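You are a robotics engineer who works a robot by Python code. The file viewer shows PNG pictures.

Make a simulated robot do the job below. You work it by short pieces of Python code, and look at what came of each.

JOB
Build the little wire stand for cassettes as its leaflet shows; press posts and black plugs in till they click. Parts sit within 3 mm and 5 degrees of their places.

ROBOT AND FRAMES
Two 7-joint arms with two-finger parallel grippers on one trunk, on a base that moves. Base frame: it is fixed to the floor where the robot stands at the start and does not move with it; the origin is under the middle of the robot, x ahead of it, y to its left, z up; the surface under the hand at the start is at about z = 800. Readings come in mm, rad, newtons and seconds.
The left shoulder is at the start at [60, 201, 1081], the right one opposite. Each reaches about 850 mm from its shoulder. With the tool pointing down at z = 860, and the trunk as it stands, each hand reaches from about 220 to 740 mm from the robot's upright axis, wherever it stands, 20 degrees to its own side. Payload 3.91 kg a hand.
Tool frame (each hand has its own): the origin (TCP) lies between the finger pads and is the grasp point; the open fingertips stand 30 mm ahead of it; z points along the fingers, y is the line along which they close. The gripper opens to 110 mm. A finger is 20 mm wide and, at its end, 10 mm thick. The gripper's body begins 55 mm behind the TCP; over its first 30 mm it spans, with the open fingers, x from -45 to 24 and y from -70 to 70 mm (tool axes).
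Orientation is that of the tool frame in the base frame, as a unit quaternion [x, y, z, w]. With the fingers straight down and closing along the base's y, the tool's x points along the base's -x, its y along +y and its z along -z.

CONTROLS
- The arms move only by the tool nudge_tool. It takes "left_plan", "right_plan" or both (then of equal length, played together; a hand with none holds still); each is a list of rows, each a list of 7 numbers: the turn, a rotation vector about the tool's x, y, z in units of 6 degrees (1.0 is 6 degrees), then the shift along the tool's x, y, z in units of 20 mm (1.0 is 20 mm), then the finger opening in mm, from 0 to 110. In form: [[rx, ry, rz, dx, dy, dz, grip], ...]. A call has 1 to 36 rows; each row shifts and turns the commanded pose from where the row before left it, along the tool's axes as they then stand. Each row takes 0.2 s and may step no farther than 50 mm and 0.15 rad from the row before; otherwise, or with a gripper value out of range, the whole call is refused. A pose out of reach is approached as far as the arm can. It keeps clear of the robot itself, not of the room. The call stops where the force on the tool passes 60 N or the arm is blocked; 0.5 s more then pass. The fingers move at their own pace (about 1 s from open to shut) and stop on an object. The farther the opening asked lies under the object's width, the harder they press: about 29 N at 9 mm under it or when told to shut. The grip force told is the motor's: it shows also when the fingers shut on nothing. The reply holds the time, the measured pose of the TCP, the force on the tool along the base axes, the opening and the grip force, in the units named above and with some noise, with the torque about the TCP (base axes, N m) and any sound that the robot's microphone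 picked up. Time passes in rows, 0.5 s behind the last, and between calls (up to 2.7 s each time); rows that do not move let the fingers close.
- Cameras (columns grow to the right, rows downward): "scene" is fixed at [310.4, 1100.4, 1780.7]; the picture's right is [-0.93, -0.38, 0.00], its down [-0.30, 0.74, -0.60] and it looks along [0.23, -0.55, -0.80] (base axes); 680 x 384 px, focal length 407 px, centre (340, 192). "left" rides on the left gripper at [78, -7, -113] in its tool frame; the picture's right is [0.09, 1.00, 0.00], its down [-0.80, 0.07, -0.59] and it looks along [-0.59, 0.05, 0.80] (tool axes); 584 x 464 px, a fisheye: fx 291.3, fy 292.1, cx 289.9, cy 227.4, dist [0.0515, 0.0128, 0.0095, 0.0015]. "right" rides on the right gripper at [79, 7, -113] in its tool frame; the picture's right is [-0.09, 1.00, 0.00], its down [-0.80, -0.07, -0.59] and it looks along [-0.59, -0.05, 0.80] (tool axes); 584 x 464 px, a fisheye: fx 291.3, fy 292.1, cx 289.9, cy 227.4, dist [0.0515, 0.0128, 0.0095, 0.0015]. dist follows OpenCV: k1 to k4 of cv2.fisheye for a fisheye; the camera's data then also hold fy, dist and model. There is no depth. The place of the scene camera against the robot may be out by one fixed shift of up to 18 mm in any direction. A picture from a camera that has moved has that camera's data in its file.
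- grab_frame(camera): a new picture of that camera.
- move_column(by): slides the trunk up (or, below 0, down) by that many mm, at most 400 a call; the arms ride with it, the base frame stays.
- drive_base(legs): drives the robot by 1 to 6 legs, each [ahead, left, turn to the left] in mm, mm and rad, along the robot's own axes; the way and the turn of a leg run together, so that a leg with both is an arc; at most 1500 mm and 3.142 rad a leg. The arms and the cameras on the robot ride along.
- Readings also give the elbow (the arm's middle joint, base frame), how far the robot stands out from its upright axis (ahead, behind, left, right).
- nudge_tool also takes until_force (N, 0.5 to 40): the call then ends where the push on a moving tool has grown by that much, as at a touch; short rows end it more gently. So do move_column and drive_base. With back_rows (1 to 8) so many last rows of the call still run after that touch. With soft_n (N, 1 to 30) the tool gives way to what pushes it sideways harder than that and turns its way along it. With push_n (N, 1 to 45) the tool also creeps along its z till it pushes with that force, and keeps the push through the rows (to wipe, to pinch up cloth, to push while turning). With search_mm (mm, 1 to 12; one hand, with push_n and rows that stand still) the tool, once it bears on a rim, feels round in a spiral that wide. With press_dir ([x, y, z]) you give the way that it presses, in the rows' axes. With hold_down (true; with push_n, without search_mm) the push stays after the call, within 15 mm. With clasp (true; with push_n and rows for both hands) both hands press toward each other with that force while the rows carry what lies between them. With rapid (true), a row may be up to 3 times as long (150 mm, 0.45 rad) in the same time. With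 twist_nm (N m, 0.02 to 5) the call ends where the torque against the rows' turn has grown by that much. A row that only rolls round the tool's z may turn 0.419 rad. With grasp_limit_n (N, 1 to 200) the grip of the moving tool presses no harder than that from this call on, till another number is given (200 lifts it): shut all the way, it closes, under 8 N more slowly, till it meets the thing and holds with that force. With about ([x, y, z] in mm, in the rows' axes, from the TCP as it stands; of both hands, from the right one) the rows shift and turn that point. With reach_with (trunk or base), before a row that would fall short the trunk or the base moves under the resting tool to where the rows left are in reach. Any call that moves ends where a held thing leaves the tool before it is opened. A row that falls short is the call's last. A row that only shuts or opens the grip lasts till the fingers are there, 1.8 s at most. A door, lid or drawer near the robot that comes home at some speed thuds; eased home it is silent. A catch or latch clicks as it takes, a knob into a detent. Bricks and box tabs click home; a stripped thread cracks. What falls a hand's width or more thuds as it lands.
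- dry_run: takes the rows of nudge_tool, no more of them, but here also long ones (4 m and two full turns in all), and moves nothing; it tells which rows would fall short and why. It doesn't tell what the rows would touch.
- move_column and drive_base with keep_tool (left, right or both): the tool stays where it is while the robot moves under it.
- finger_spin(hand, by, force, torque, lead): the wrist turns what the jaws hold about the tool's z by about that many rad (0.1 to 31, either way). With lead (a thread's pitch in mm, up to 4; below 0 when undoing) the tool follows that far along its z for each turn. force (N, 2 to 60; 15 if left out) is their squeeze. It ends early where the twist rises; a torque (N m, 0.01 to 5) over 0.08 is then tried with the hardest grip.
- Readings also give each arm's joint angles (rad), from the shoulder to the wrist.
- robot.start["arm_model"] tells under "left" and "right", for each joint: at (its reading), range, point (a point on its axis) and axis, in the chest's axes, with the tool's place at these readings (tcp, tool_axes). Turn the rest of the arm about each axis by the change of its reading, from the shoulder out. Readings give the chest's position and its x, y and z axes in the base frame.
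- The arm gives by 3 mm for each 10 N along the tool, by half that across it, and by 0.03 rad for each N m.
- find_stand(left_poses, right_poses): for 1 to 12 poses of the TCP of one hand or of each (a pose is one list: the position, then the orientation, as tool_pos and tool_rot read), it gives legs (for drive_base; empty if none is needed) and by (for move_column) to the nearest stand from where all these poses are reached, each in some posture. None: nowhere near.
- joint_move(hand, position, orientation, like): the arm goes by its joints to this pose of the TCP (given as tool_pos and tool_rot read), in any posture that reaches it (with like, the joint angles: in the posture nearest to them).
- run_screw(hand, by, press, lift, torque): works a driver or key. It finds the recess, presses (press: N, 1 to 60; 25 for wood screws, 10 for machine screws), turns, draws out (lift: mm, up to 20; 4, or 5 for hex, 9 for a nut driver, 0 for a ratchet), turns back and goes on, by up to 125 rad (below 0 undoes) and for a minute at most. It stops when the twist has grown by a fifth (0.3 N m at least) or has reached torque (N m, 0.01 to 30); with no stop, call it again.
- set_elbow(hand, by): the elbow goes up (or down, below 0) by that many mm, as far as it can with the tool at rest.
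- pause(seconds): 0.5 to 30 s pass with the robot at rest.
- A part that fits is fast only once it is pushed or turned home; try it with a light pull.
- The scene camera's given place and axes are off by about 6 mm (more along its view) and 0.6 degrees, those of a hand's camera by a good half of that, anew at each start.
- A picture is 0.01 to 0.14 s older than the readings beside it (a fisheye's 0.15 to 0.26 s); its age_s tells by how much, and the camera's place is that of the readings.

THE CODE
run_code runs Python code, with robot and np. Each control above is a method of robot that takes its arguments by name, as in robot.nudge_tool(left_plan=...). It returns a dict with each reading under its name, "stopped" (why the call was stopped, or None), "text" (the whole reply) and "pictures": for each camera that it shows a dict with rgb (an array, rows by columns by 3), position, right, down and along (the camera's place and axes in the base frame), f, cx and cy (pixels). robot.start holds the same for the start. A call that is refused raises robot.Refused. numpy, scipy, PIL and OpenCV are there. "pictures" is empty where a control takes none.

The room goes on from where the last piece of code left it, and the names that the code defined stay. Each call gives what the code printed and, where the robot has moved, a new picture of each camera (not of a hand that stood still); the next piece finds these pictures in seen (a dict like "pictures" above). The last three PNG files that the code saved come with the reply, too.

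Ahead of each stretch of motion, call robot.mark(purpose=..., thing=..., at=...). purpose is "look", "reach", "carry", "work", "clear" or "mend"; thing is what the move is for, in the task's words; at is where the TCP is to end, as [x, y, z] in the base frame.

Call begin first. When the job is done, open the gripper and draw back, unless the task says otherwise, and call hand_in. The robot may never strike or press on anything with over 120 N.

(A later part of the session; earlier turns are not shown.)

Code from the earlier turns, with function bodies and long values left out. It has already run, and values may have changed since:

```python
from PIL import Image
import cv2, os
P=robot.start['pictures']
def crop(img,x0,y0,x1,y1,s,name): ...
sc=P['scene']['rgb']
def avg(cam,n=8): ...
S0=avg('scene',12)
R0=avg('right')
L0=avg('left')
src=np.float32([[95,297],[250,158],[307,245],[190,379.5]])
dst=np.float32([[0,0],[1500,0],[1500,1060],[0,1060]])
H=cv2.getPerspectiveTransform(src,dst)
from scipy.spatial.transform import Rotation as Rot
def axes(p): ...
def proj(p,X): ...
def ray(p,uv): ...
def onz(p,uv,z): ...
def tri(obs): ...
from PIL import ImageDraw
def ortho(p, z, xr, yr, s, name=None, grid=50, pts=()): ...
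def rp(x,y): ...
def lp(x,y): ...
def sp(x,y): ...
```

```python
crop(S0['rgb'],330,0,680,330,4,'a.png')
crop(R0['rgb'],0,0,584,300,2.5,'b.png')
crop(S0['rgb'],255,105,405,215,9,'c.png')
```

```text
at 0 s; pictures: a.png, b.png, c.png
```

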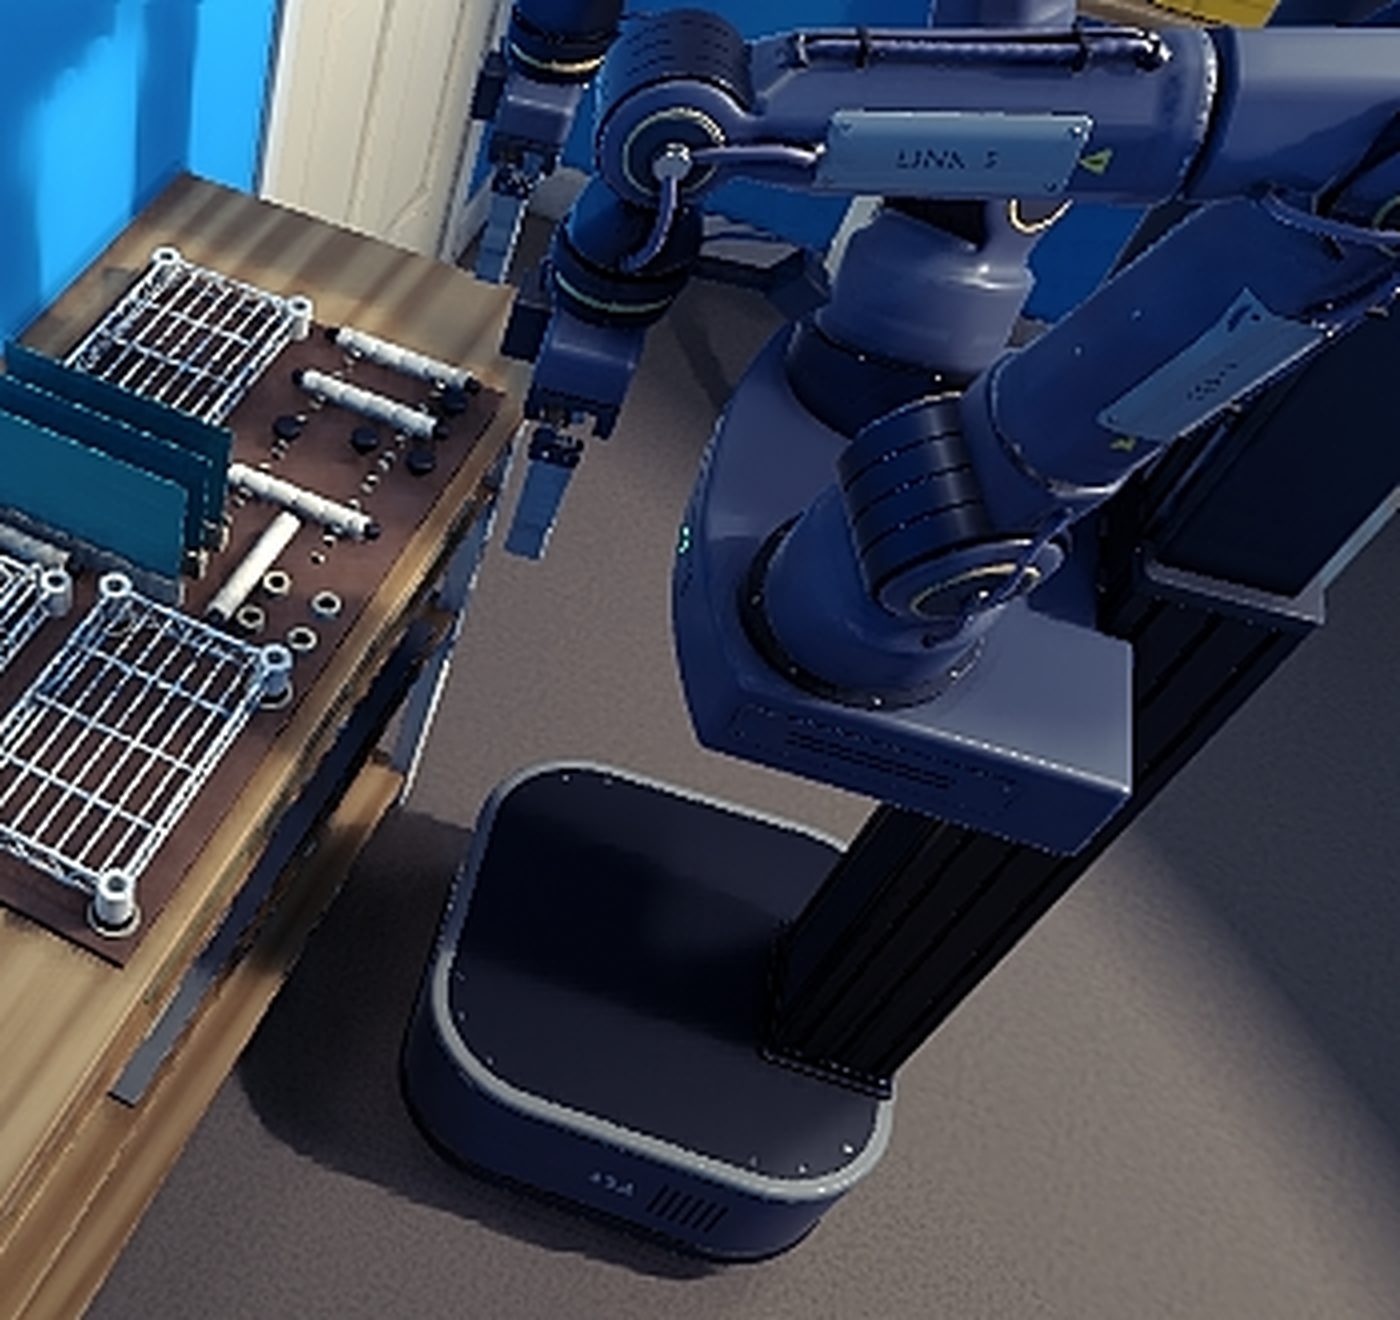

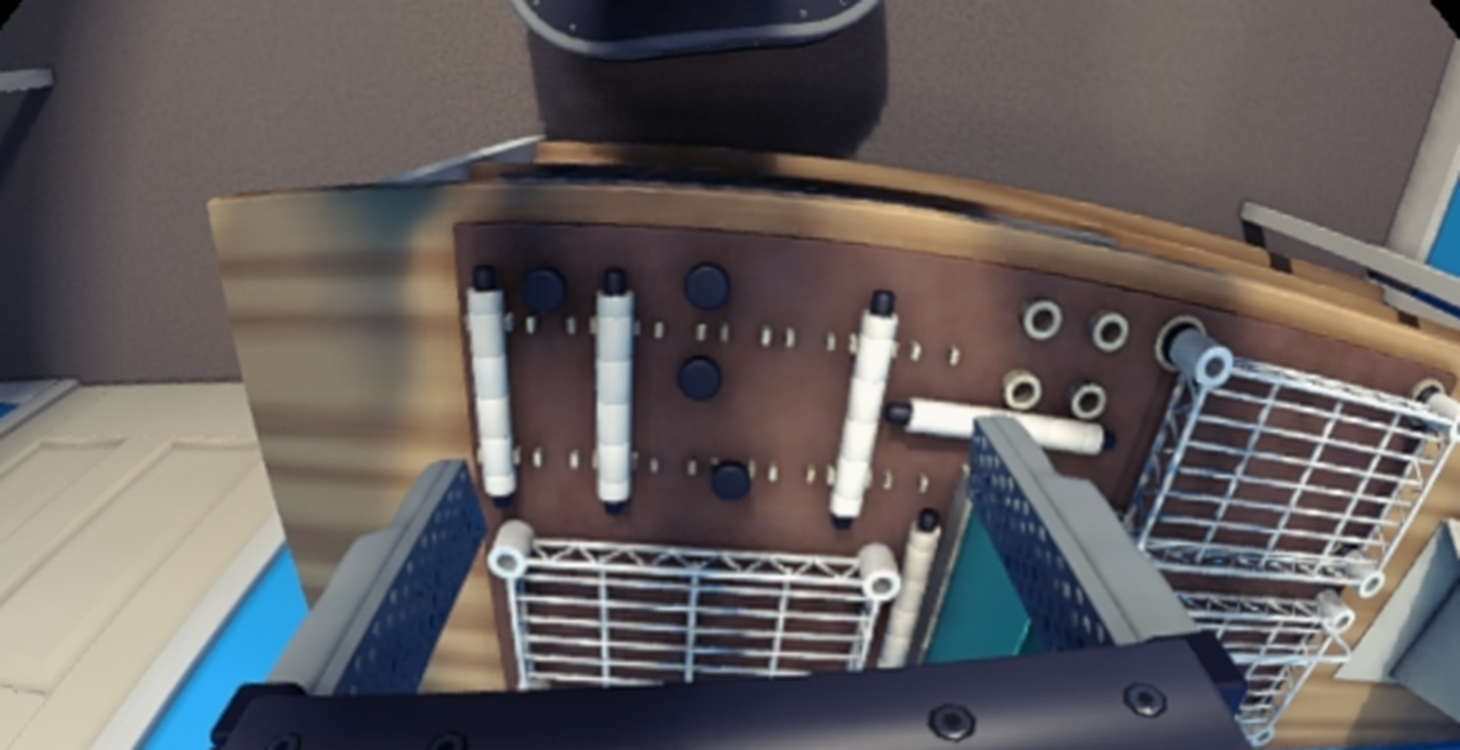

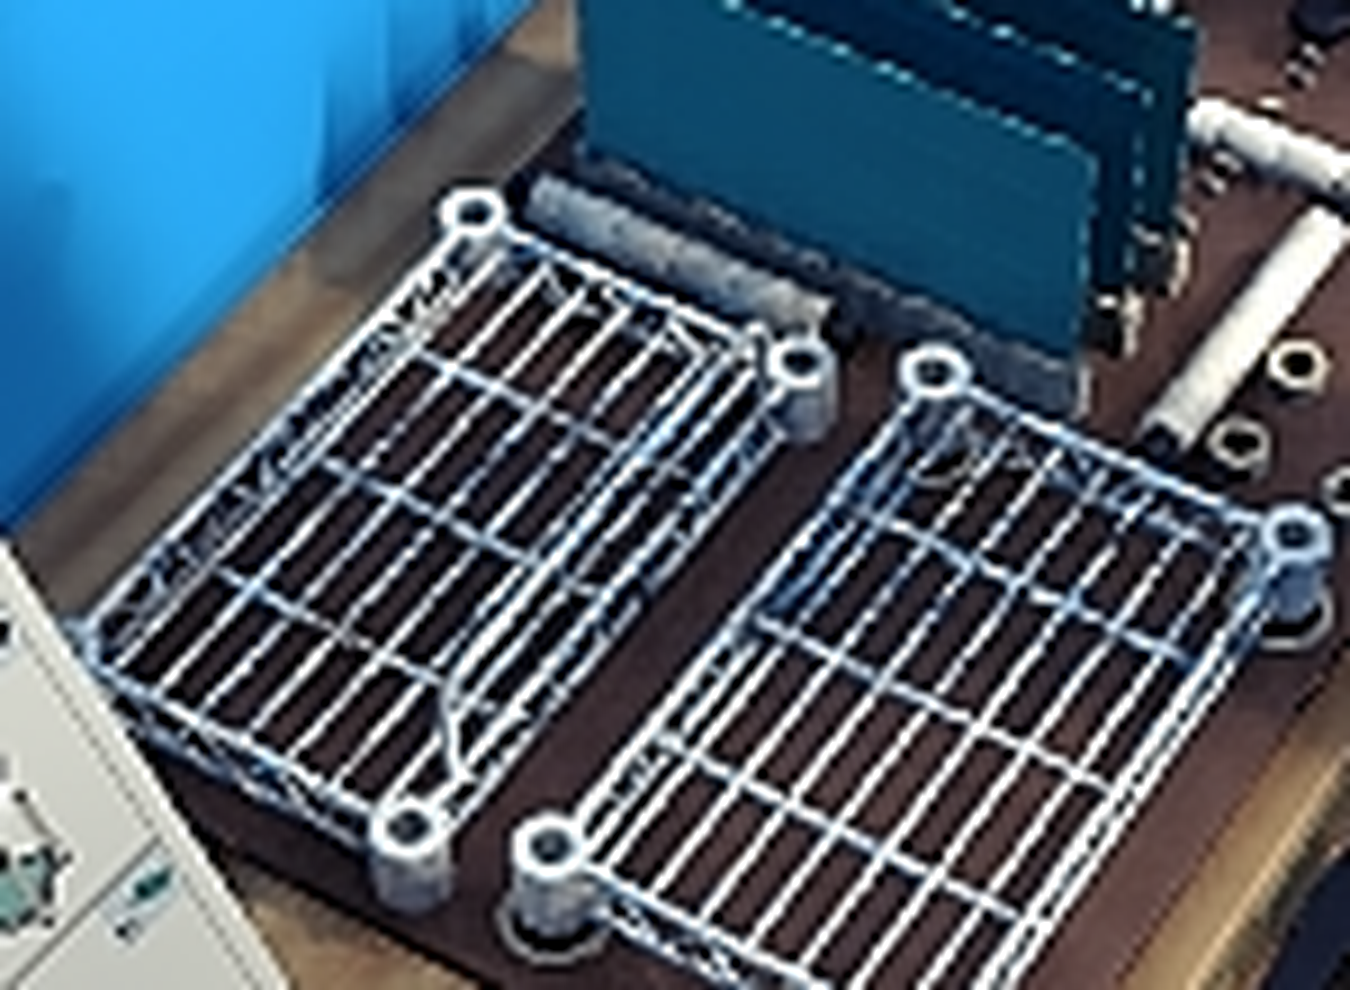

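```python
from scipy.optimize import least_squares
def adj(p,d):
    q=dict(p); A=axes(p)@Rot.from_rotvec(d[3:6]).as_matrix().T
    q['position']=p['position']+d[:3]; q['right'],q['down'],q['along']=A; return q
def sc9(x,y): return (255+x/9-.5,105+y/9-.5)
def sa(x,y): return (330+x/4-.5,y/4-.5)
def rb(x,y): return (x/2.5-.5,y/2.5-.5)
def rect(c,th,a,b,su,sv,z):
    u=np.array([np.sin(th),np.cos(th)]); v=np.array([np.cos(th),-np.sin(th)])
    return np.r_[np.array(c)+su*a/2*u+sv*b/2*v,z]
free=dict(ring1=[('R',rp(899,202)),('L',lp(611,212)),('S',sp(807,504))],
 ring2=[('R',rp(994,219)),('L',lp(701,231)),('S',sp(777,548))],
 ring3=[('R',rp(871,301)),('L',lp(604,290)),('S',sp(745,478))],
 ring4=[('R',rp(963,315)),('L',lp(689,309)),('S',sp(712,521))],
 plug1=[('R',rp(200,160)),('L',lp(133,143)),('S',sp(966,248))],
 plug2=[('R',rp(430,155)),('L',lp(268,154)),('S',sp(926,324))],
 plug3=[('R',rp(419,285)),('L',lp(274,244)),('S',sp(856,296))],
 plug4=[('R',rp(462,428)),('L',lp(319,352)),('S',sp(759,284))],
 corner=[('R',rp(76,69)),('L',lp(74,64)),('S',sp(1033,242))],
 tab=[('R',rb(209,201)),('S',sa(515,290))])
shel={('b',-1,-1):[('R',rp(1139,267)),('L',lp(801,284)),('S',sc9(1293,533))],
('b',1,1):[('R',rp(1358,573)),('S',sc9(551,846))],
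('b',-1,1):[('L',lp(755,510)),('S',sc9(933,372))],
('b',1,-1):[('L',lp(1268,400)),('S',sp(545,854))],
('m',-1,-1):[('R',rp(150,540)),('L',lp(130,401)),('S',sp(773,133))],
('m',1,-1):[('R',rp(674,572))],
('m',-1,1):[('S',sp(606,70))],
('t',1,-1):[('R',rp(1314,621)),('S',sc9(408,826))],
('t',-1,-1):[('S',sc9(801,362))],
('t',-1,1):[('S',sc9(473,210))],
('t',1,1):[('R',rp(1204,784))]}
names=list(free)
def unpack(x):
    C={'S':adj(S0,x[0:6]),'R':adj(R0,x[6:12]),'L':adj(L0,x[12:18])}
    a,b=x[18:20]; sh={'b':x[20:24],'m':x[24:28],'t':x[28:32]}
    F={n:x[32+3*i:35+3*i] for i,n in enumerate(names)}
    return C,a,b,sh,F
def res(x):
    C,a,b,sh,F=unpack(x); r=[]
    for n,o in free.items():
        for c,uv in o: r+=list((proj(C[c],F[n])-uv)/(.4 if 'plug' not in n else 1.))
    for (k,su,sv),o in shel.items():
        s=sh[k]
        for c,uv in o: r+=list((proj(C[c],rect(s[:2],s[2],a,b,su,sv,s[3]))-uv)/.4)
    r+=list(x[0:3]/12)+list(x[3:6]/.008)+list(x[6:9]/2.5)+list(x[9:12]/.005)+list(x[12:15]/2.5)+list(x[15:18]/.005)
    r.append((sh['m'][3]-sh['t'][3])/.3); r.append((F['corner'][2]-F['tab'][2]-3)/2)
    for i in '234': r.append((F['ring1'][2]-F['ring'+i][2])/.3); r.append((F['plug1'][2]-F['plug'+i][2])/.3)
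    return np.array(r)
x0=np.r_[np.zeros(18),240,140,540,390,.165,845,650,-50,.165,835,735,365,.165,835,np.concatenate([onz(R0,free[n][0][1],810) for n in names])]
s=least_squares(res,x0); C,a,b,sh,F=unpack(s.x)
np.set_printoptions(suppress=True,precision=2,linewidth=160)
print(s.cost,s.x[:18].reshape(3,6)*[1,1,1,57.3,57.3,57.3]); print(a,b,{k:(v[:2],np.degrees(v[2]),v[3]) for k,v in sh.items()}); print(F)
S1,R1,L1=C['S'],C['R'],C['L']
```

```text
659.2088971192469 [[ 25.52 -11.49   2.03  -0.38   1.25  -1.72]
 [  0.14  -0.06  -2.36   0.92  -0.05   0.63]
 [ -1.25   0.56   2.28  -0.09   0.43   0.24]]
235.27449798644196 134.86717986878213 {'b': (array([520.44, 383.93]), np.float64(9.941354902594906), np.float64(861.2000208240618)), 'm': (array([622.87, -34.94]), np.float64(10.301082636292554), np.float64(851.0432345918034)), 't': (array([700.4 , 364.18]), np.float64(9.974778500989082), np.float64(850.9999379689395))}
{'ring1': array([417.  , 181.72, 828.97]), 'ring2': array([424.29, 225.87, 828.96]), 'ring3': array([459.69, 174.66, 828.97]), 'ring4': array([467.46, 218.58, 828.95]), 'plug1': array([380.18, -84.55, 838.52]), 'plug2': array([387.74,  -0.36, 838.5 ]), 'plug3': array([437.77,  -9.1 , 838.52]), 'plug4': array([502.04,   2.73, 838.52]), 'corner': array([ 341.1 , -129.13,  822.85]), 'tab': array([ 306.62, -275.01,  818.58])}
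at 0 s; pictures: none, as the robot has not moved
```

```python
def report(x):
    C,a,b,sh,F=unpack(x)
    for n,o in free.items(): print(n,[(c,(proj(C[c],F[n])-uv).round(1)) for c,uv in o])
    for (k,su,sv),o in shel.items():
        s_=sh[k]; print(k,su,sv,[(c,(proj(C[c],rect(s_[:2],s_[2],a,b,su,sv,s_[3]))-uv).round(1)) for c,uv in o])
report(s.x)
s=least_squares(res,x0,loss='soft_l1'); print(); report(s.x); C,a,b,sh,F=unpack(s.x)
print(s.cost,s.x[:18].reshape(3,6)*[1,1,1,57.3,57.3,57.3]); print(a,b,{k:(v[:2],np.degrees(v[2]),v[3]) for k,v in sh.items()}); print(F)
```

```text
ring1 [('R', array([ 0. , -0.6])), ('L', array([ 0.1, -0. ])), ('S', array([-1.1, -0.7]))]
ring2 [('R', array([ 0.2, -0.4])), ('L', array([-0.2, -0.2])), ('S', array([-1. , -0.4]))]
ring3 [('R', array([ 0.1, -0.4])), ('L', array([-0.1, -0.2])), ('S', array([-1.1, -0.7]))]
ring4 [('R', array([ 0.2, -0.2])), ('L', array([-0.1, -0.2])), ('S', array([-0.7, -0.5]))]
plug1 [('R', array([-0.5, -1.4])), ('L', array([0.4, 0.4])), ('S', array([-3. , -0.8]))]
plug2 [('R', array([ 0.4, -1.4])), ('L', array([-0.7,  0.6])), ('S', array([-2.5, -1.2]))]
plug3 [('R', array([ 0.3, -1.3])), ('L', array([-0.5,  0.5])), ('S', array([-2.2, -1. ]))]
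plug4 [('R', array([ 0.4, -0.8])), ('L', array([-0.6, -0.1])), ('S', array([-1.8, -1.2]))]
corner [('R', array([-0.4, -2.1])), ('L', array([-0. ,  0.9])), ('S', array([-3.9, -1.2]))]
tab [('R', array([0.9, 4.1])), ('S', array([10.3,  4.1]))]
b -1 -1 [('R', array([0.6, 0.6])), ('L', array([0.3, 0.5])), ('S', array([-0.5, -0.4]))]
b 1 1 [('R', array([-1.5, -0. ])), ('S', array([1.4, 0.4]))]
b -1 1 [('L', array([ 0.1, -0.7])), ('S', array([ 0., -0.]))]
b 1 -1 [('L', array([0.4, 0.3])), ('S', array([ 1.1, -0.1]))]
m -1 -1 [('R', array([-1.5, -1.6])), ('L', array([-0.3, -0.7])), ('S', array([-2.5, -0.5]))]
m 1 -1 [('R', array([1.2, 0.6]))]
m -1 1 [('S', array([-1.7, -0.2]))]
t 1 -1 [('R', array([0.1, 1.4])), ('S', array([1.4, 0.6]))]
t -1 -1 [('S', array([-0.2, -0. ]))]
t -1 1 [('S', array([0. , 0.6]))]
t 1 1 [('R', array([-0.2, -0.1]))]

ring1 [('R', array([-0.2, -0.1])), ('L', array([0.3, 0.1])), ('S', array([ 0. , -0.1]))]
ring2 [('R', array([ 0. , -0.1])), ('L', array([-0.1,  0. ])), ('S', array([-0.2,  0.2]))]
ring3 [('R', array([ 0., -0.])), ('L', array([ 0., -0.])), ('S', array([ 0. , -0.2]))]
ring4 [('R', array([0.1, 0.1])), ('L', array([-0.1, -0. ])), ('S', array([ 0.1, -0. ]))]
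plug1 [('R', array([-0.3,  0.2])), ('L', array([ 0.6, -0.2])), ('S', array([0.1, 0.1]))]
plug2 [('R', array([ 0. , -0.2])), ('L', array([-0. ,  0.1])), ('S', array([-0.2, -0.1]))]
plug3 [('R', array([ 0. , -0.2])), ('L', array([-0. ,  0.2])), ('S', array([-0.1, -0.1]))]
plug4 [('R', array([ 0.2, -0. ])), ('L', array([-0.2, -0.1])), ('S', array([-0.1, -0.5]))]
corner [('R', array([ 0.1, -0.1])), ('L', array([-0.1, -0. ])), ('S', array([-0.3, -0.2]))]
tab [('R', array([-0. ,  0.2])), ('S', array([18. ,  4.9]))]
b -1 -1 [('R', array([0.1, 0. ])), ('L', array([-0.1,  0.3])), ('S', array([ 0.1, -0. ]))]
b 1 1 [('R', array([-0.2, -0.1])), ('S', array([-0.1, -0.1]))]
b -1 1 [('L', array([-0.1, -0.1])), ('S', array([ 0. , -0.1]))]
b 1 -1 [('L', array([ 0.2, -0.3])), ('S', array([-0.1,  0.2]))]
m -1 -1 [('R', array([ 0.1, -0.1])), ('L', array([-0., -0.])), ('S', array([-0.2, -0.2]))]
m 1 -1 [('R', array([-0.1, -0. ]))]
m -1 1 [('S', array([-0. ,  0.1]))]
t 1 -1 [('R', array([0.1, 0.7])), ('S', array([0.4, 0.1]))]
t -1 -1 [('S', array([-0. , -0.1]))]
t -1 1 [('S', array([0. , 0.3]))]
t 1 1 [('R', array([-0.1, -0.1]))]
62.61987267228909 [[-2.69 -8.67  4.88 -0.26  0.21 -0.44]
 [ 0.96 -0.14 -0.46  0.23 -0.06 -0.11]
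 [-0.82  0.45  0.25 -0.08  0.12  0.17]]
239.40248820976925 139.7688534815953 {'b': (array([529.16, 383.89]), np.float64(9.826900480113096), np.float64(852.9660399961871)), 'm': (array([636.35, -44.44]), np.float64(9.680460607141057), np.float64(840.021947689431)), 't': (array([715.4 , 361.61]), np.float64(9.735195909711125), np.float64(839.9955720059795))}
{'ring1': array([423.51, 179.18, 820.06]), 'ring2': array([431.1 , 223.93, 820.08]), 'ring3': array([467.2 , 171.65, 820.03]), 'ring4': array([475.24, 216.24, 820.02]), 'plug1': array([385.39, -94.42, 826.33]), 'plug2': array([393.56,  -7.23, 826.33]), 'plug3': array([445.37, -16.85, 826.33]), 'plug4': array([512.07,  -5.34, 826.32]), 'corner': array([ 344.81, -140.66,  809.83]), 'tab': array([ 298.2 , -291.72,  807.52])}
at 0 s; pictures: none, as the robot has not moved
```

```python
S1,R1,L1=C['S'],C['R'],C['L']
TH=np.radians(9.8); O=np.array([529.2,383.9,0])
U=np.array([np.sin(TH),np.cos(TH),0]); V=np.array([np.cos(TH),-np.sin(TH),0]); Z=np.array([0,0,1.])
def W(v,u,z): return O+v*V+u*U+z*Z
def T(X): d=np.asarray(X)-O; return np.array([d@V,d@U,d[2]])
ZT=808
print('mat3 top near/far, bottom', )
# vertical edge of mat 3, near end: top and foot in scene
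def onplane(p,uv,X0,n):
    d=ray(p,uv); return p['position']+d*((X0-p['position'])@n)/(d@n)
print('slot feet L',[T(onz(L1,lp(*q),ZT)).round(1) for q in [(570,368),(632,381),(698,398)]])
print('slot3 foot S',T(onz(S1,sc9(1085,415),ZT)))
for nm,q in dict(m3n=(1093,160),m2n=(1152,92),m1n=(1197,28)).items():
    for uu in (-175,-215,-255): print(nm,uu,T(onplane(S1,sc9(*q),W(0,uu,0),U)).round(1))
for nm,q in dict(m3f=(345,243),m2f=(376,209),m1f=(408,176)).items():
    for uu in (-175,-215,-255): print(nm,uu,T(onplane(S1,sp(*q),W(0,uu,0),U)).round(1))
print('slot top',T(onplane(S1,sc9(1082,360),W(0,-172,0),U)))
for nm,a_,b_ in [('P1',(117,128),(145,464)),('P2',(300,132),(300,472)),('P3',(677,163),(619,494)),('P4',(680,331),(1000,372)),('P5',(742,468),(690,690))]:
    print(nm,T(onz(R1,rp(*a_),ZT+10)).round(1),T(onz(R1,rp(*b_),ZT+10)).round(1))
print('P8',T(onz(S1,sc9(512,187),ZT+10)),T(onz(S1,sc9(850,330),ZT+10)))
print('P7,P8 near L',T(onz(L1,lp(650,497),ZT+10)),T(onz(L1,lp(710,522),ZT+10)),T(onz(L1,lp(590,475),ZT+10)))
for k in 'mt': print(k,T(np.r_[sh[k][:2],sh[k][3]]))
for k in F: print(k,T(F[k]))
print('table edge',T(onz(R1,rb(209,201),805)),T(onz(R1,rb(700,188),805)),T(onz(S1,sa(0,1190),805)))
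print('wall',T(onz(S1,sa(190,170),805)),T(onz(S1,sc9(0,540),805)))
print('leaflet',T(onz(S1,(307,245),805)),T(onz(S1,(190,379.5),805)))
print('base front',tri([(R1,rb(600,58)),(S1,sa(490,800))]), onz(R1,rb(700,52),250),onz(R1,rb(700,52),200))
print('robot',T([0,0,0]))
```

```text
mat3 top near/far, bottom
slot feet L [array([  36.1, -238.4,  808. ]), array([  35.8, -202.3,  808. ]), array([  37.5, -164. ,  808. ])]
slot3 foot S [  32.14 -167.52  808.  ]
m3n -175 [  42.7 -175.   921.6]
m3n -215 [  61.  -215.   880.2]
m3n -255 [  79.3 -255.   838.8]
m2n -175 [  24.2 -175.   961.2]
m2n -215 [  41.5 -215.   921.7]
m2n -255 [  58.9 -255.   882.2]
m1n -175 [  11.3 -175.   994.6]
m1n -215 [  28.  -215.   956.7]
m1n -255 [  44.8 -255.   918.8]
m3f -175 [ 251.8 -175.   921.6]
m3f -215 [ 280.1 -215.   880.2]
m3f -255 [ 308.4 -255.   838.8]
m2f -175 [ 227.1 -175.   959.6]
m2f -215 [ 254.2 -215.   920. ]
m2f -255 [ 281.3 -255.   880.5]
m1f -175 [ 203. -175.  995.]
m1f -215 [ 229.  -215.   957.2]
m1f -255 [ 254.9 -255.   919.3]
slot top [  37.63 -172.    829.56]
P1 [ -70.5 -530.2  818. ] [  82.6 -529.2  818. ]
P2 [ -70.8 -458.4  818. ] [  82.1 -457.3  818. ]
P3 [ -71.1 -313.5  818. ] [  82.4 -311.8  818. ]
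P4 [  -0.4 -299.4  818. ] [   0.4 -144.9  818. ]
P5 [  63.4 -257.1  818. ] [ 202.9 -250.7  818. ]
P8 [ 266.57 -146.8   818.  ] [ 120.96 -150.52  818.  ]
P7,P8 near L [ 107.69 -183.01  818.  ] [ 117.01 -145.42  818.  ] [ 101.01 -220.18  818.  ]
m [ 178.5  -403.85  840.02]
t [187.27   9.73 840.  ]
ring1 [ -69.3  -219.72  820.06]
ring2 [ -69.44 -174.33  820.08]
ring3 [ -24.97 -219.71  820.03]
ring4 [ -24.63 -174.39  820.02]
plug1 [ -60.3  -495.82  826.33]
plug2 [ -67.08 -408.51  826.33]
plug3 [ -14.39 -409.17  826.33]
plug4 [  49.37 -386.48  826.32]
corner [ -92.41 -548.29  809.83]
tab [-112.63 -705.08  807.52]
table edge [-112.65 -706.87  805.  ] [-114.8  -416.11  805.  ] [-109.05  328.39  805.  ]
wall [ 319.46 -709.22  805.  ] [328.29  83.68 805.  ]
leaflet [ 23.49 235.2  805.  ] [ 51.87 654.88 805.  ]
base front (array([ 232.79, -132.07,  249.4 ]), [array([-0.2, -1.2]), array([-0.8, -0.2])]) [244.22 -12.97 250.  ] [241.41 -14.18 200.  ]
robot [-456.13 -468.37    0.  ]
at 0 s; pictures: none, as the robot has not moved
```

```python
crop(L0['rgb'],0,0,584,300,2.5,'a.png')
# lower shelf front edge: planes through the camera and the edge; edge runs along U
def edge2(obs):
    A=[];b=[]
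    for p,uv in obs:
        d=ray(p,uv); c=T(p['position']); dv,dz=d@V,d[2]
        n=np.array([dz,-dv]); n/=np.linalg.norm(n); A.append(n); b.append(n@c[[0,2]])
    return np.linalg.lstsq(np.array(A),np.array(b),rcond=None)[0]
print('lower shelf edge',edge2([(R1,rb(700,146)),(S1,sa(250,1040))]), edge2([(R1,rb(700,146)),(L1,(200,70))]))
print(T(tri([(R1,rb(542,138)),(S1,sa(403,803))])[0]),T(tri([(R1,rb(542,138)),(L1,(147,62))])[0]))
AM=robot.start['arm_model']
def fk(h,q,full=False):
    m=AM[h]; Rm=np.eye(3); t=np.zeros(3); pts=[]
    for i in range(7):
        p=np.array(m['point'][i]); a=np.array(m['axis'][i]); a/=np.linalg.norm(a)
        pts.append(Rm@p+t)
        Ri=Rot.from_rotvec(a*(q[i]-m['at'][i])).as_matrix()
        t=t+Rm@(p-Ri@p); Rm=Rm@Ri
    P=Rm@np.array(m['tcp'])+t; A=Rm@np.array(m['tool_axes']).T
    return (P,A,np.array(pts)) if full else (P,A)
def ik(h,P,A,q0,w=0.02):
    lo,hi=np.array(AM[h]['range']).T
    def f(q):
        p,a=fk(h,q); return np.r_[(p-P)/100,Rot.from_matrix(a@A.T).as_rotvec()*2,w*(q-q0)]
    s=least_squares(f,np.clip(q0,lo+.051,hi-.051),bounds=(lo+.05,hi-.05))
    p,a=fk(h,s.x); return s.x,np.linalg.norm(p-P),np.degrees(Rot.from_matrix(a@A.T).magnitude())
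print(fk('left',AM['left']['at'],True))
```

```text
lower shelf edge [-86.79  70.74] [-79.35 -38.35]
[ -87.93 -683.22    9.95] [ -87.58 -678.36   30.5 ]
(array([295.5, 330.3,  79.3]), array([[-1., -0.,  0.],
       [-0.,  1.,  0.],
       [-0.,  0., -1.]]), array([[  59. ,  145.6, -150.8],
       [  58.9,  200.7,    0.4],
       [  37.9,  225.2,   96.6],
       [ -10.8,  282.5,  320.9],
       [  87.1,  297.7,  309.2],
       [ 295.3,  330.2,  284.3],
       [ 295.4,  330.2,  214.3]]))
at 0 s; pictures: a.png
```

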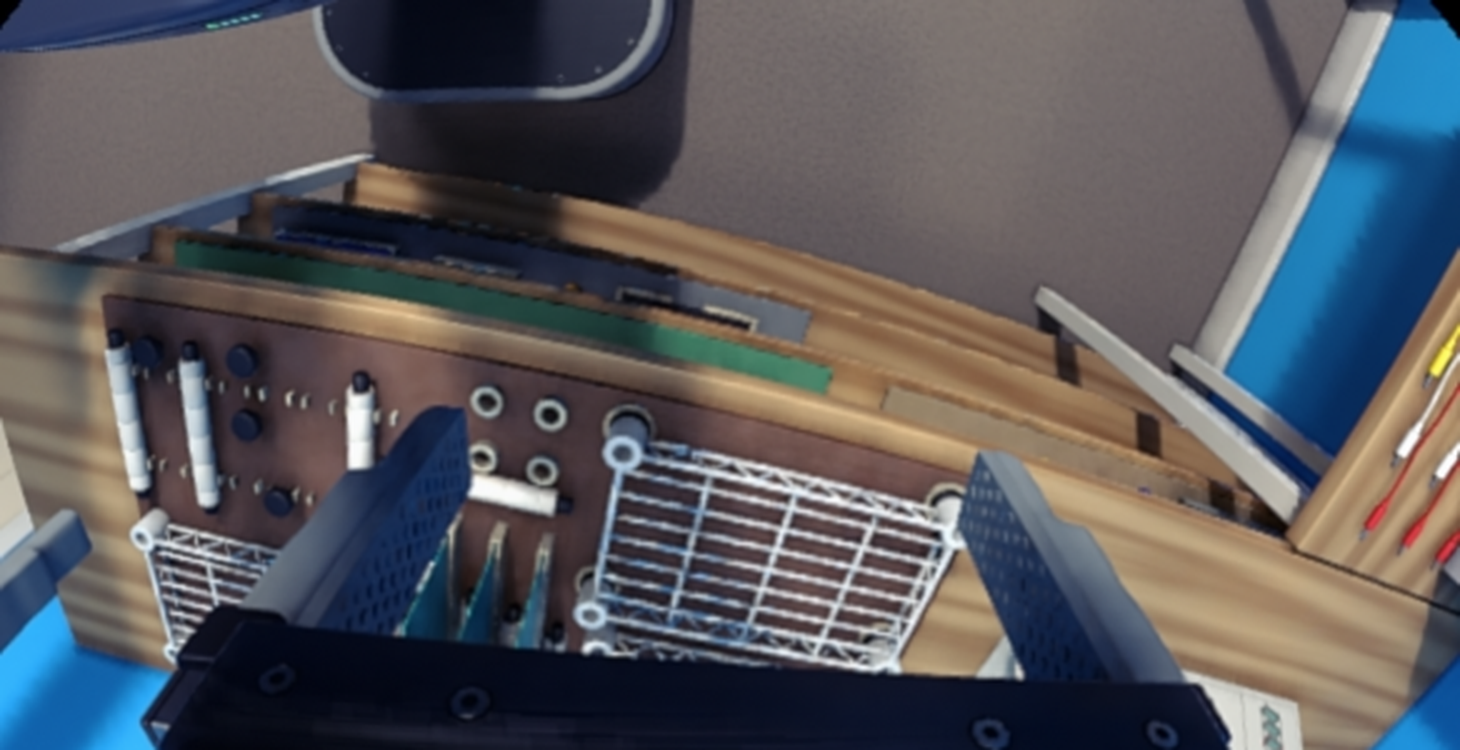

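```python
def unit(a): a=np.asarray(a,float); return a/np.linalg.norm(a)
def D(v,u,z): return v*V+u*U+z*Z
def ori(z,x):
    z=unit(z); x=unit(np.asarray(x,float)-z*(np.dot(x,z))); return np.stack([x,np.cross(z,x),z],1)
def yawd(a): a=np.radians(a); return np.cos(a)*V+np.sin(a)*U
def tilt(az,t,cam='low'):
    # tool points along azimuth az (deg from V to U), t deg from straight down; camera behind/below ('low') or ahead/above ('high')
    h=yawd(az); t=np.radians(t); z=np.sin(t)*h-np.cos(t)*Z; x=-np.cos(t)*h-np.sin(t)*Z
    return ori(z,x if cam=='low' else -x)
def test(h,P,A,st,q0=None,zc=1080,n=6):
    Rc=Rot.from_euler('z',-TH+np.radians(st[2])).as_matrix(); c=W(st[0],st[1],zc)
    Pl=Rc.T@(P-c); Al=Rc.T@A; best=None
    q0=np.array(AM[h]['at']) if q0 is None else q0
    for j7 in (None,-2.4,2.4):
        q=q0.copy()
        if j7: q[6]=j7
        r=ik(h,Pl,Al,q,0.01)
        if best is None or r[1]+r[2]*3<best[1]+best[2]*3-.5: best=r
    el=Rc@fk(h,best[0],True)[2][3]+c
    return best[0].round(2),round(best[1],1),round(best[2],1),T(el).round(0)
st=(-385,-390,0)
K={'mat3':(W(147,-172,940),tilt(0,0)),'mat1':(W(147,-248,940),tilt(0,0)),
'lay a':(W(-105,0,858),ori(V,U)),'lay b':(W(-105,0,858),ori(V,-U)),'lay a2':(W(-105,0,1010),ori(V,U)),'lay b2':(W(-105,0,1010),ori(V,-U)),'lay b3':(W(-105,0,1160),ori(V,-U)),
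'P1 back':(W(15,-530,840),tilt(180,35,'high')),'P1 fwd':(W(-5,-530,840),tilt(0,35,'high')),'P3 back':(W(15,-312,840),tilt(180,35,'high')),
'P4 l':(W(0,-222,840),tilt(90,35,'high')),'P4 r':(W(0,-222,840),tilt(-90,35,'high')),
'P8 back':(W(200,-147,840),tilt(180,35,'high')),'P8 fwd':(W(180,-147,840),tilt(0,35,'high')),'P8 fwd low':(W(180,-147,840),tilt(0,35,'low')),'P5 back':(W(150,-257,840),tilt(180,35,'high')),
'ins FL':(W(55,110,930),tilt(30,55)),'ins NR':(W(-90,-120,930),tilt(0,55)),'ins NR az60':(W(-90,-140,930),tilt(60,55)),'ins NL':(W(-90,110,930),tilt(30,55)),'ins FR':(W(50,-120,930),tilt(0,55)),
'ins2 FL':(W(55,110,1080),tilt(30,55)),'ins2 NR':(W(-90,-120,1080),tilt(0,55)),'ins2 NR60':(W(-90,-140,1080),tilt(60,55)),
'mid':(W(178,-404,855),tilt(90,0)),'mid2':(W(178,-404,855),tilt(-90,0)),'top':(W(187,10,855),tilt(90,0)),'top2':(W(187,10,855),tilt(-90,0)),'top up':(W(187,10,1200),tilt(90,0)),
'plugFL':(W(70,120,1215),tilt(30,0)),'plug1':(W(-60,-496,850),tilt(0,0))}
for k,(P_,A_) in K.items(): print(k,*test('left',P_,A_,st))
```

```text
mat3 [ 0.08  0.73  0.14  1.49 -0.53  1.01  0.33] 0.0 0.0 [-102.  -86. 1312.]
mat1 [-0.07  0.79  0.13  1.48 -0.53  1.01  0.48] 0.0 0.0 [ -87. -125. 1310.]
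lay a [ 1.98  1.16  0.48  2.21 -1.71 -1.11 -2.03] 0.0 0.0 [-449.  125. 1108.]
lay b [ 1.49  1.06 -0.01  2.21  1.64  1.59 -2.05] 0.0 0.0 [-304.  144. 1135.]
lay a2 [-0.53 -1.39 -1.66  2.51 -2.07 -0.23 -1.4 ] 0.0 0.0 [-614.  -12. 1080.]
lay b2 [-0.52 -1.42 -1.65  2.51  1.    0.21 -1.33] 0.1 0.0 [-615.  -15. 1072.]
lay b3 [ 0.92 -0.34 -0.43  2.5   1.6   1.29 -0.99] 0.0 0.0 [-395. -165. 1410.]
P1 back [-0.47  1.45  0.21  0.97 -0.13  1.43  0.75] 0.0 0.0 [ -27. -318. 1172.]
P1 fwd [-0.69  1.24  0.33  1.8  -1.73  0.97 -0.82] 0.0 0.0 [ -79. -342. 1253.]
P3 back [-0.11  1.1   0.13  1.48 -0.29  1.26  0.51] 0.0 0.0 [ -26. -168. 1235.]
P4 l [-0.16  1.01  0.22  1.95 -1.24  1.2  -0.15] 0.0 0.0 [ -44. -170. 1266.]
P4 r [0.33 0.74 0.02 2.03 0.49 0.51 0.81] 0.0 0.0 [-111.  -35. 1291.]
P8 back [ 0.07  1.56 -0.28  0.2  -0.1   1.96 -0.06] 1.2 0.4 [  11. -165. 1076.]
P8 fwd [ 0.38  0.87  0.28  1.83 -2.19  0.41 -1.42] 0.0 0.0 [ -87.  -25. 1253.]
P8 fwd low [-0.08  0.88 -0.33  1.83  0.04 -0.18 -0.2 ] 0.0 0.0 [ -67. -136. 1291.]
P5 back [-0.02  1.36  0.12  0.78 -0.35  1.68  0.28] 0.0 0.0 [   4. -171. 1151.]
ins FL [ 0.71  0.45 -0.03  2.11 -0.09 -0.58 -0.26] 0.0 0.0 [-214.    5. 1333.]
ins NR [ 0.82  0.35 -0.17  2.6  -1.1  -0.85 -0.05] 40.7 10.8 [-248.   -1. 1350.]
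ins NR az60 [-1.61  1.59 -1.19  2.58 -2.01 -0.17 -2.51] 0.1 0.0 [-339. -509. 1190.]
ins NL [ 1.2   0.29  0.04  2.4  -0.65 -0.77 -0.05] 0.0 0.0 [-292.    6. 1354.]
ins FR [ 0.44  0.49  0.1   2.45 -0.1  -0.79 -0.45] 0.0 0.0 [-182.  -24. 1337.]
ins2 FL [ 0.39  0.05 -0.22  2.04  0.57 -0.12 -0.85] 0.0 0.0 [-312.  -68. 1396.]
ins2 NR [ 0.09 -0.66 -0.14  2.6  -0.3   0.26 -0.18] 11.1 3.2 [-533. -116. 1337.]
ins2 NR60 [ 1.28 -1.4   1.24  2.47  0.3   0.59  0.78] 0.0 0.0 [-422. -469. 1245.]
mid [-0.5   1.22 -0.26  1.14 -0.1   0.94  2.03] 0.0 0.0 [ -48. -293. 1243.]
mid2 [-0.2   1.23  0.32  1.14 -0.74  1.07 -0.78] 0.0 0.0 [ -15. -210. 1210.]
top [ 0.26  0.96 -0.2   1.12 -0.2   0.96  1.31] 0.0 0.0 [ -59.  -56. 1240.]
top2 [ 0.54  0.97  0.35  1.12 -0.72  1.07 -1.57] 0.0 0.0 [ -86.   10. 1211.]
top up [ 0.15  0.77  0.    0.37 -0.37  1.93  1.28] 0.0 0.0 [ -93.  -74. 1297.]
plugFL [ 0.47  0.44  0.12  0.74 -0.39  1.81  0.03] 0.0 0.0 [-197.  -23. 1345.]
plug1 [-0.87  1.05 -0.08  1.79 -0.3   0.58  1.1 ] 0.0 0.0 [-138. -343. 1315.]
at 0 s; pictures: none, as the robot has not moved
```

```python
from scipy.spatial.transform import Slerp
from scipy.interpolate import PchipInterpolator
def rd(n=6):
    return [robot.grab_frame(camera='scene') for i in range(n)]
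r=rd(5)
for q in r: print(q['time_s'],q.get('left_tool_pos'),q.get('left_tool_rot'),q.get('robot x, y, heading'))
tgt=W(-385,-390,0)[:2]; th=-TH
d=Rot.from_euler('z',-th/2).apply([tgt[0],tgt[1],0])
print(tgt,d)
robot.mark(purpose='reach',thing='mat',at=list(W(147,-172,940)))
r=robot.drive_base(legs=[[float(d[0]),float(d[1]),float(th)]]); print(r['text'])
```

```text
Traceback (most recent call last):
  File "code10", line 7, in <module>
    for q in r: print(q['time_s'],q.get('left_tool_pos'),q.get('left_tool_rot'),q.get('robot x, y, heading'))
                      ~^^^^^^^^^^
KeyError: 'time_s'
at 0 s; pictures: none, as the robot has not moved
```

```python
print(r[0].keys(), r[0]['text'])
tgt=W(-385,-390,0)[:2]; th=-TH
d=Rot.from_euler('z',-th/2).apply([tgt[0],tgt[1],0])
print(tgt,d)
robot.mark(purpose='reach',thing='mat',at=[float(a) for a in W(147,-172,940)])
r=robot.drive_base(legs=[[float(d[0]),float(d[1]),float(th)]]); print(r['text'])
```

```text
dict_keys(['stopped', 'text', 'taken', 'pictures']) taken
[83.44 65.12] [77.57 72.01  0.  ]
time_s: 1.5
left_tool_pos: [434.0, 342.5, 1158.9]
left_tool_rot: [0.084, 0.996, -0.001, -0.002]
left_wrist_force: [0.0, 0.9, 0.5]
left_wrist_torque: [-0.02, 0.0, -0.01]
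left_width: 110.0
left_finger_force: 0.1
left_joint angles: [0.442, -0.227, 0.267, 1.85, -0.286, 1.454, -0.154]
left_elbow: [120.6, 347.4, 1401.9]
right_tool_pos: [455.8, 5.1, 1095.0]
right_tool_rot: [0.085, 0.996, -0.001, -0.003]
right_wrist_force: [0.4, -0.8, -0.3]
right_wrist_torque: [0.03, 0.03, -0.01]
right_width: 109.8
right_finger_force: 0.2
right_joint angles: [-0.752, 0.463, -0.068, 1.676, -0.251, 1.243, 0.798]
right_elbow: [218.4, -169.8, 1399.5]
trunk travel left (down, up): [-525.0, 65.0]
robot x, y, heading: [84.3, 65.8, -0.168]
stands out: [431.0, 287.0, 402.0, 298.0]
chest position: [85.8, 65.9, 1080.8]
chest axes: [[0.9858, -0.168, -0.0015], [0.168, 0.9858, -0.001], [0.0016, 0.0007, 1.0]]
at 2 s; pictures: scene, right, left
```

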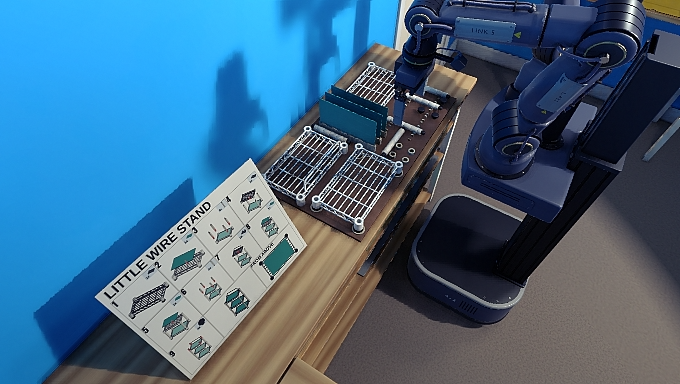

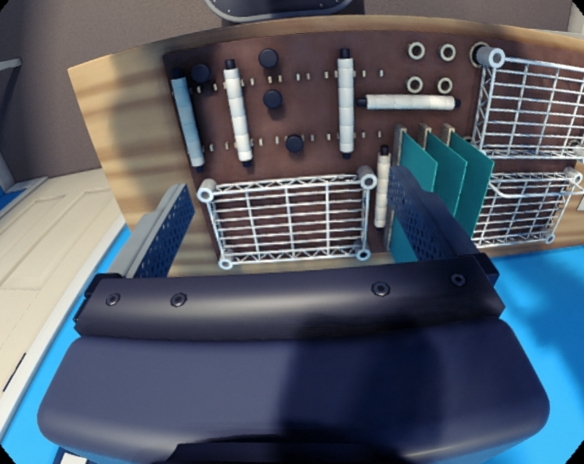

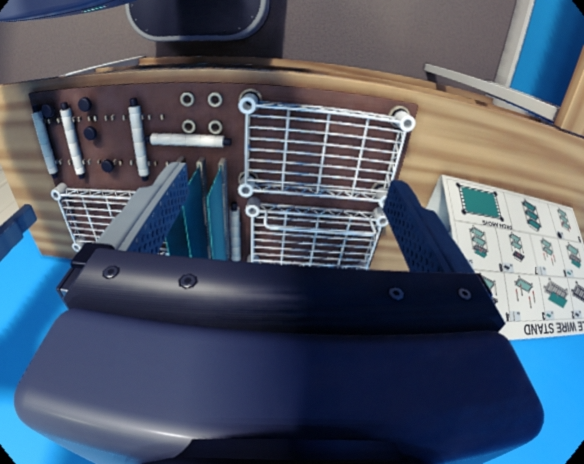

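```python
last=r
R2=avg('right',8); L2=avg('left',8)
print([robot.grab_frame(camera='left')['pictures']['left']['position'] for i in range(4)])
print([robot.grab_frame(camera='left')['pictures']['left']['along']*100 for i in range(4)])
crop(R2['rgb'],330,20,584,280,5.5,'a.png')
crop(L2['rgb'],140,70,440,280,5,'b.png')
Image.fromarray(L2['rgb'][165:345,424:584][::-1,::-1]).resize((160*7,180*7),Image.LANCZOS).save('c.png')
```

```text
[array([ 355.3,  348.7, 1271.1]), array([ 355.3,  348.7, 1271.1]), array([ 355.3,  348.7, 1271.1]), array([ 355.3,  348.7, 1271.1])]
[array([ 58.94,  -4.85, -80.64]), array([ 58.94,  -4.85, -80.64]), array([ 58.94,  -4.85, -80.64]), array([ 58.94,  -4.85, -80.64])]
at 2 s; pictures: a.png, b.png, c.png
```

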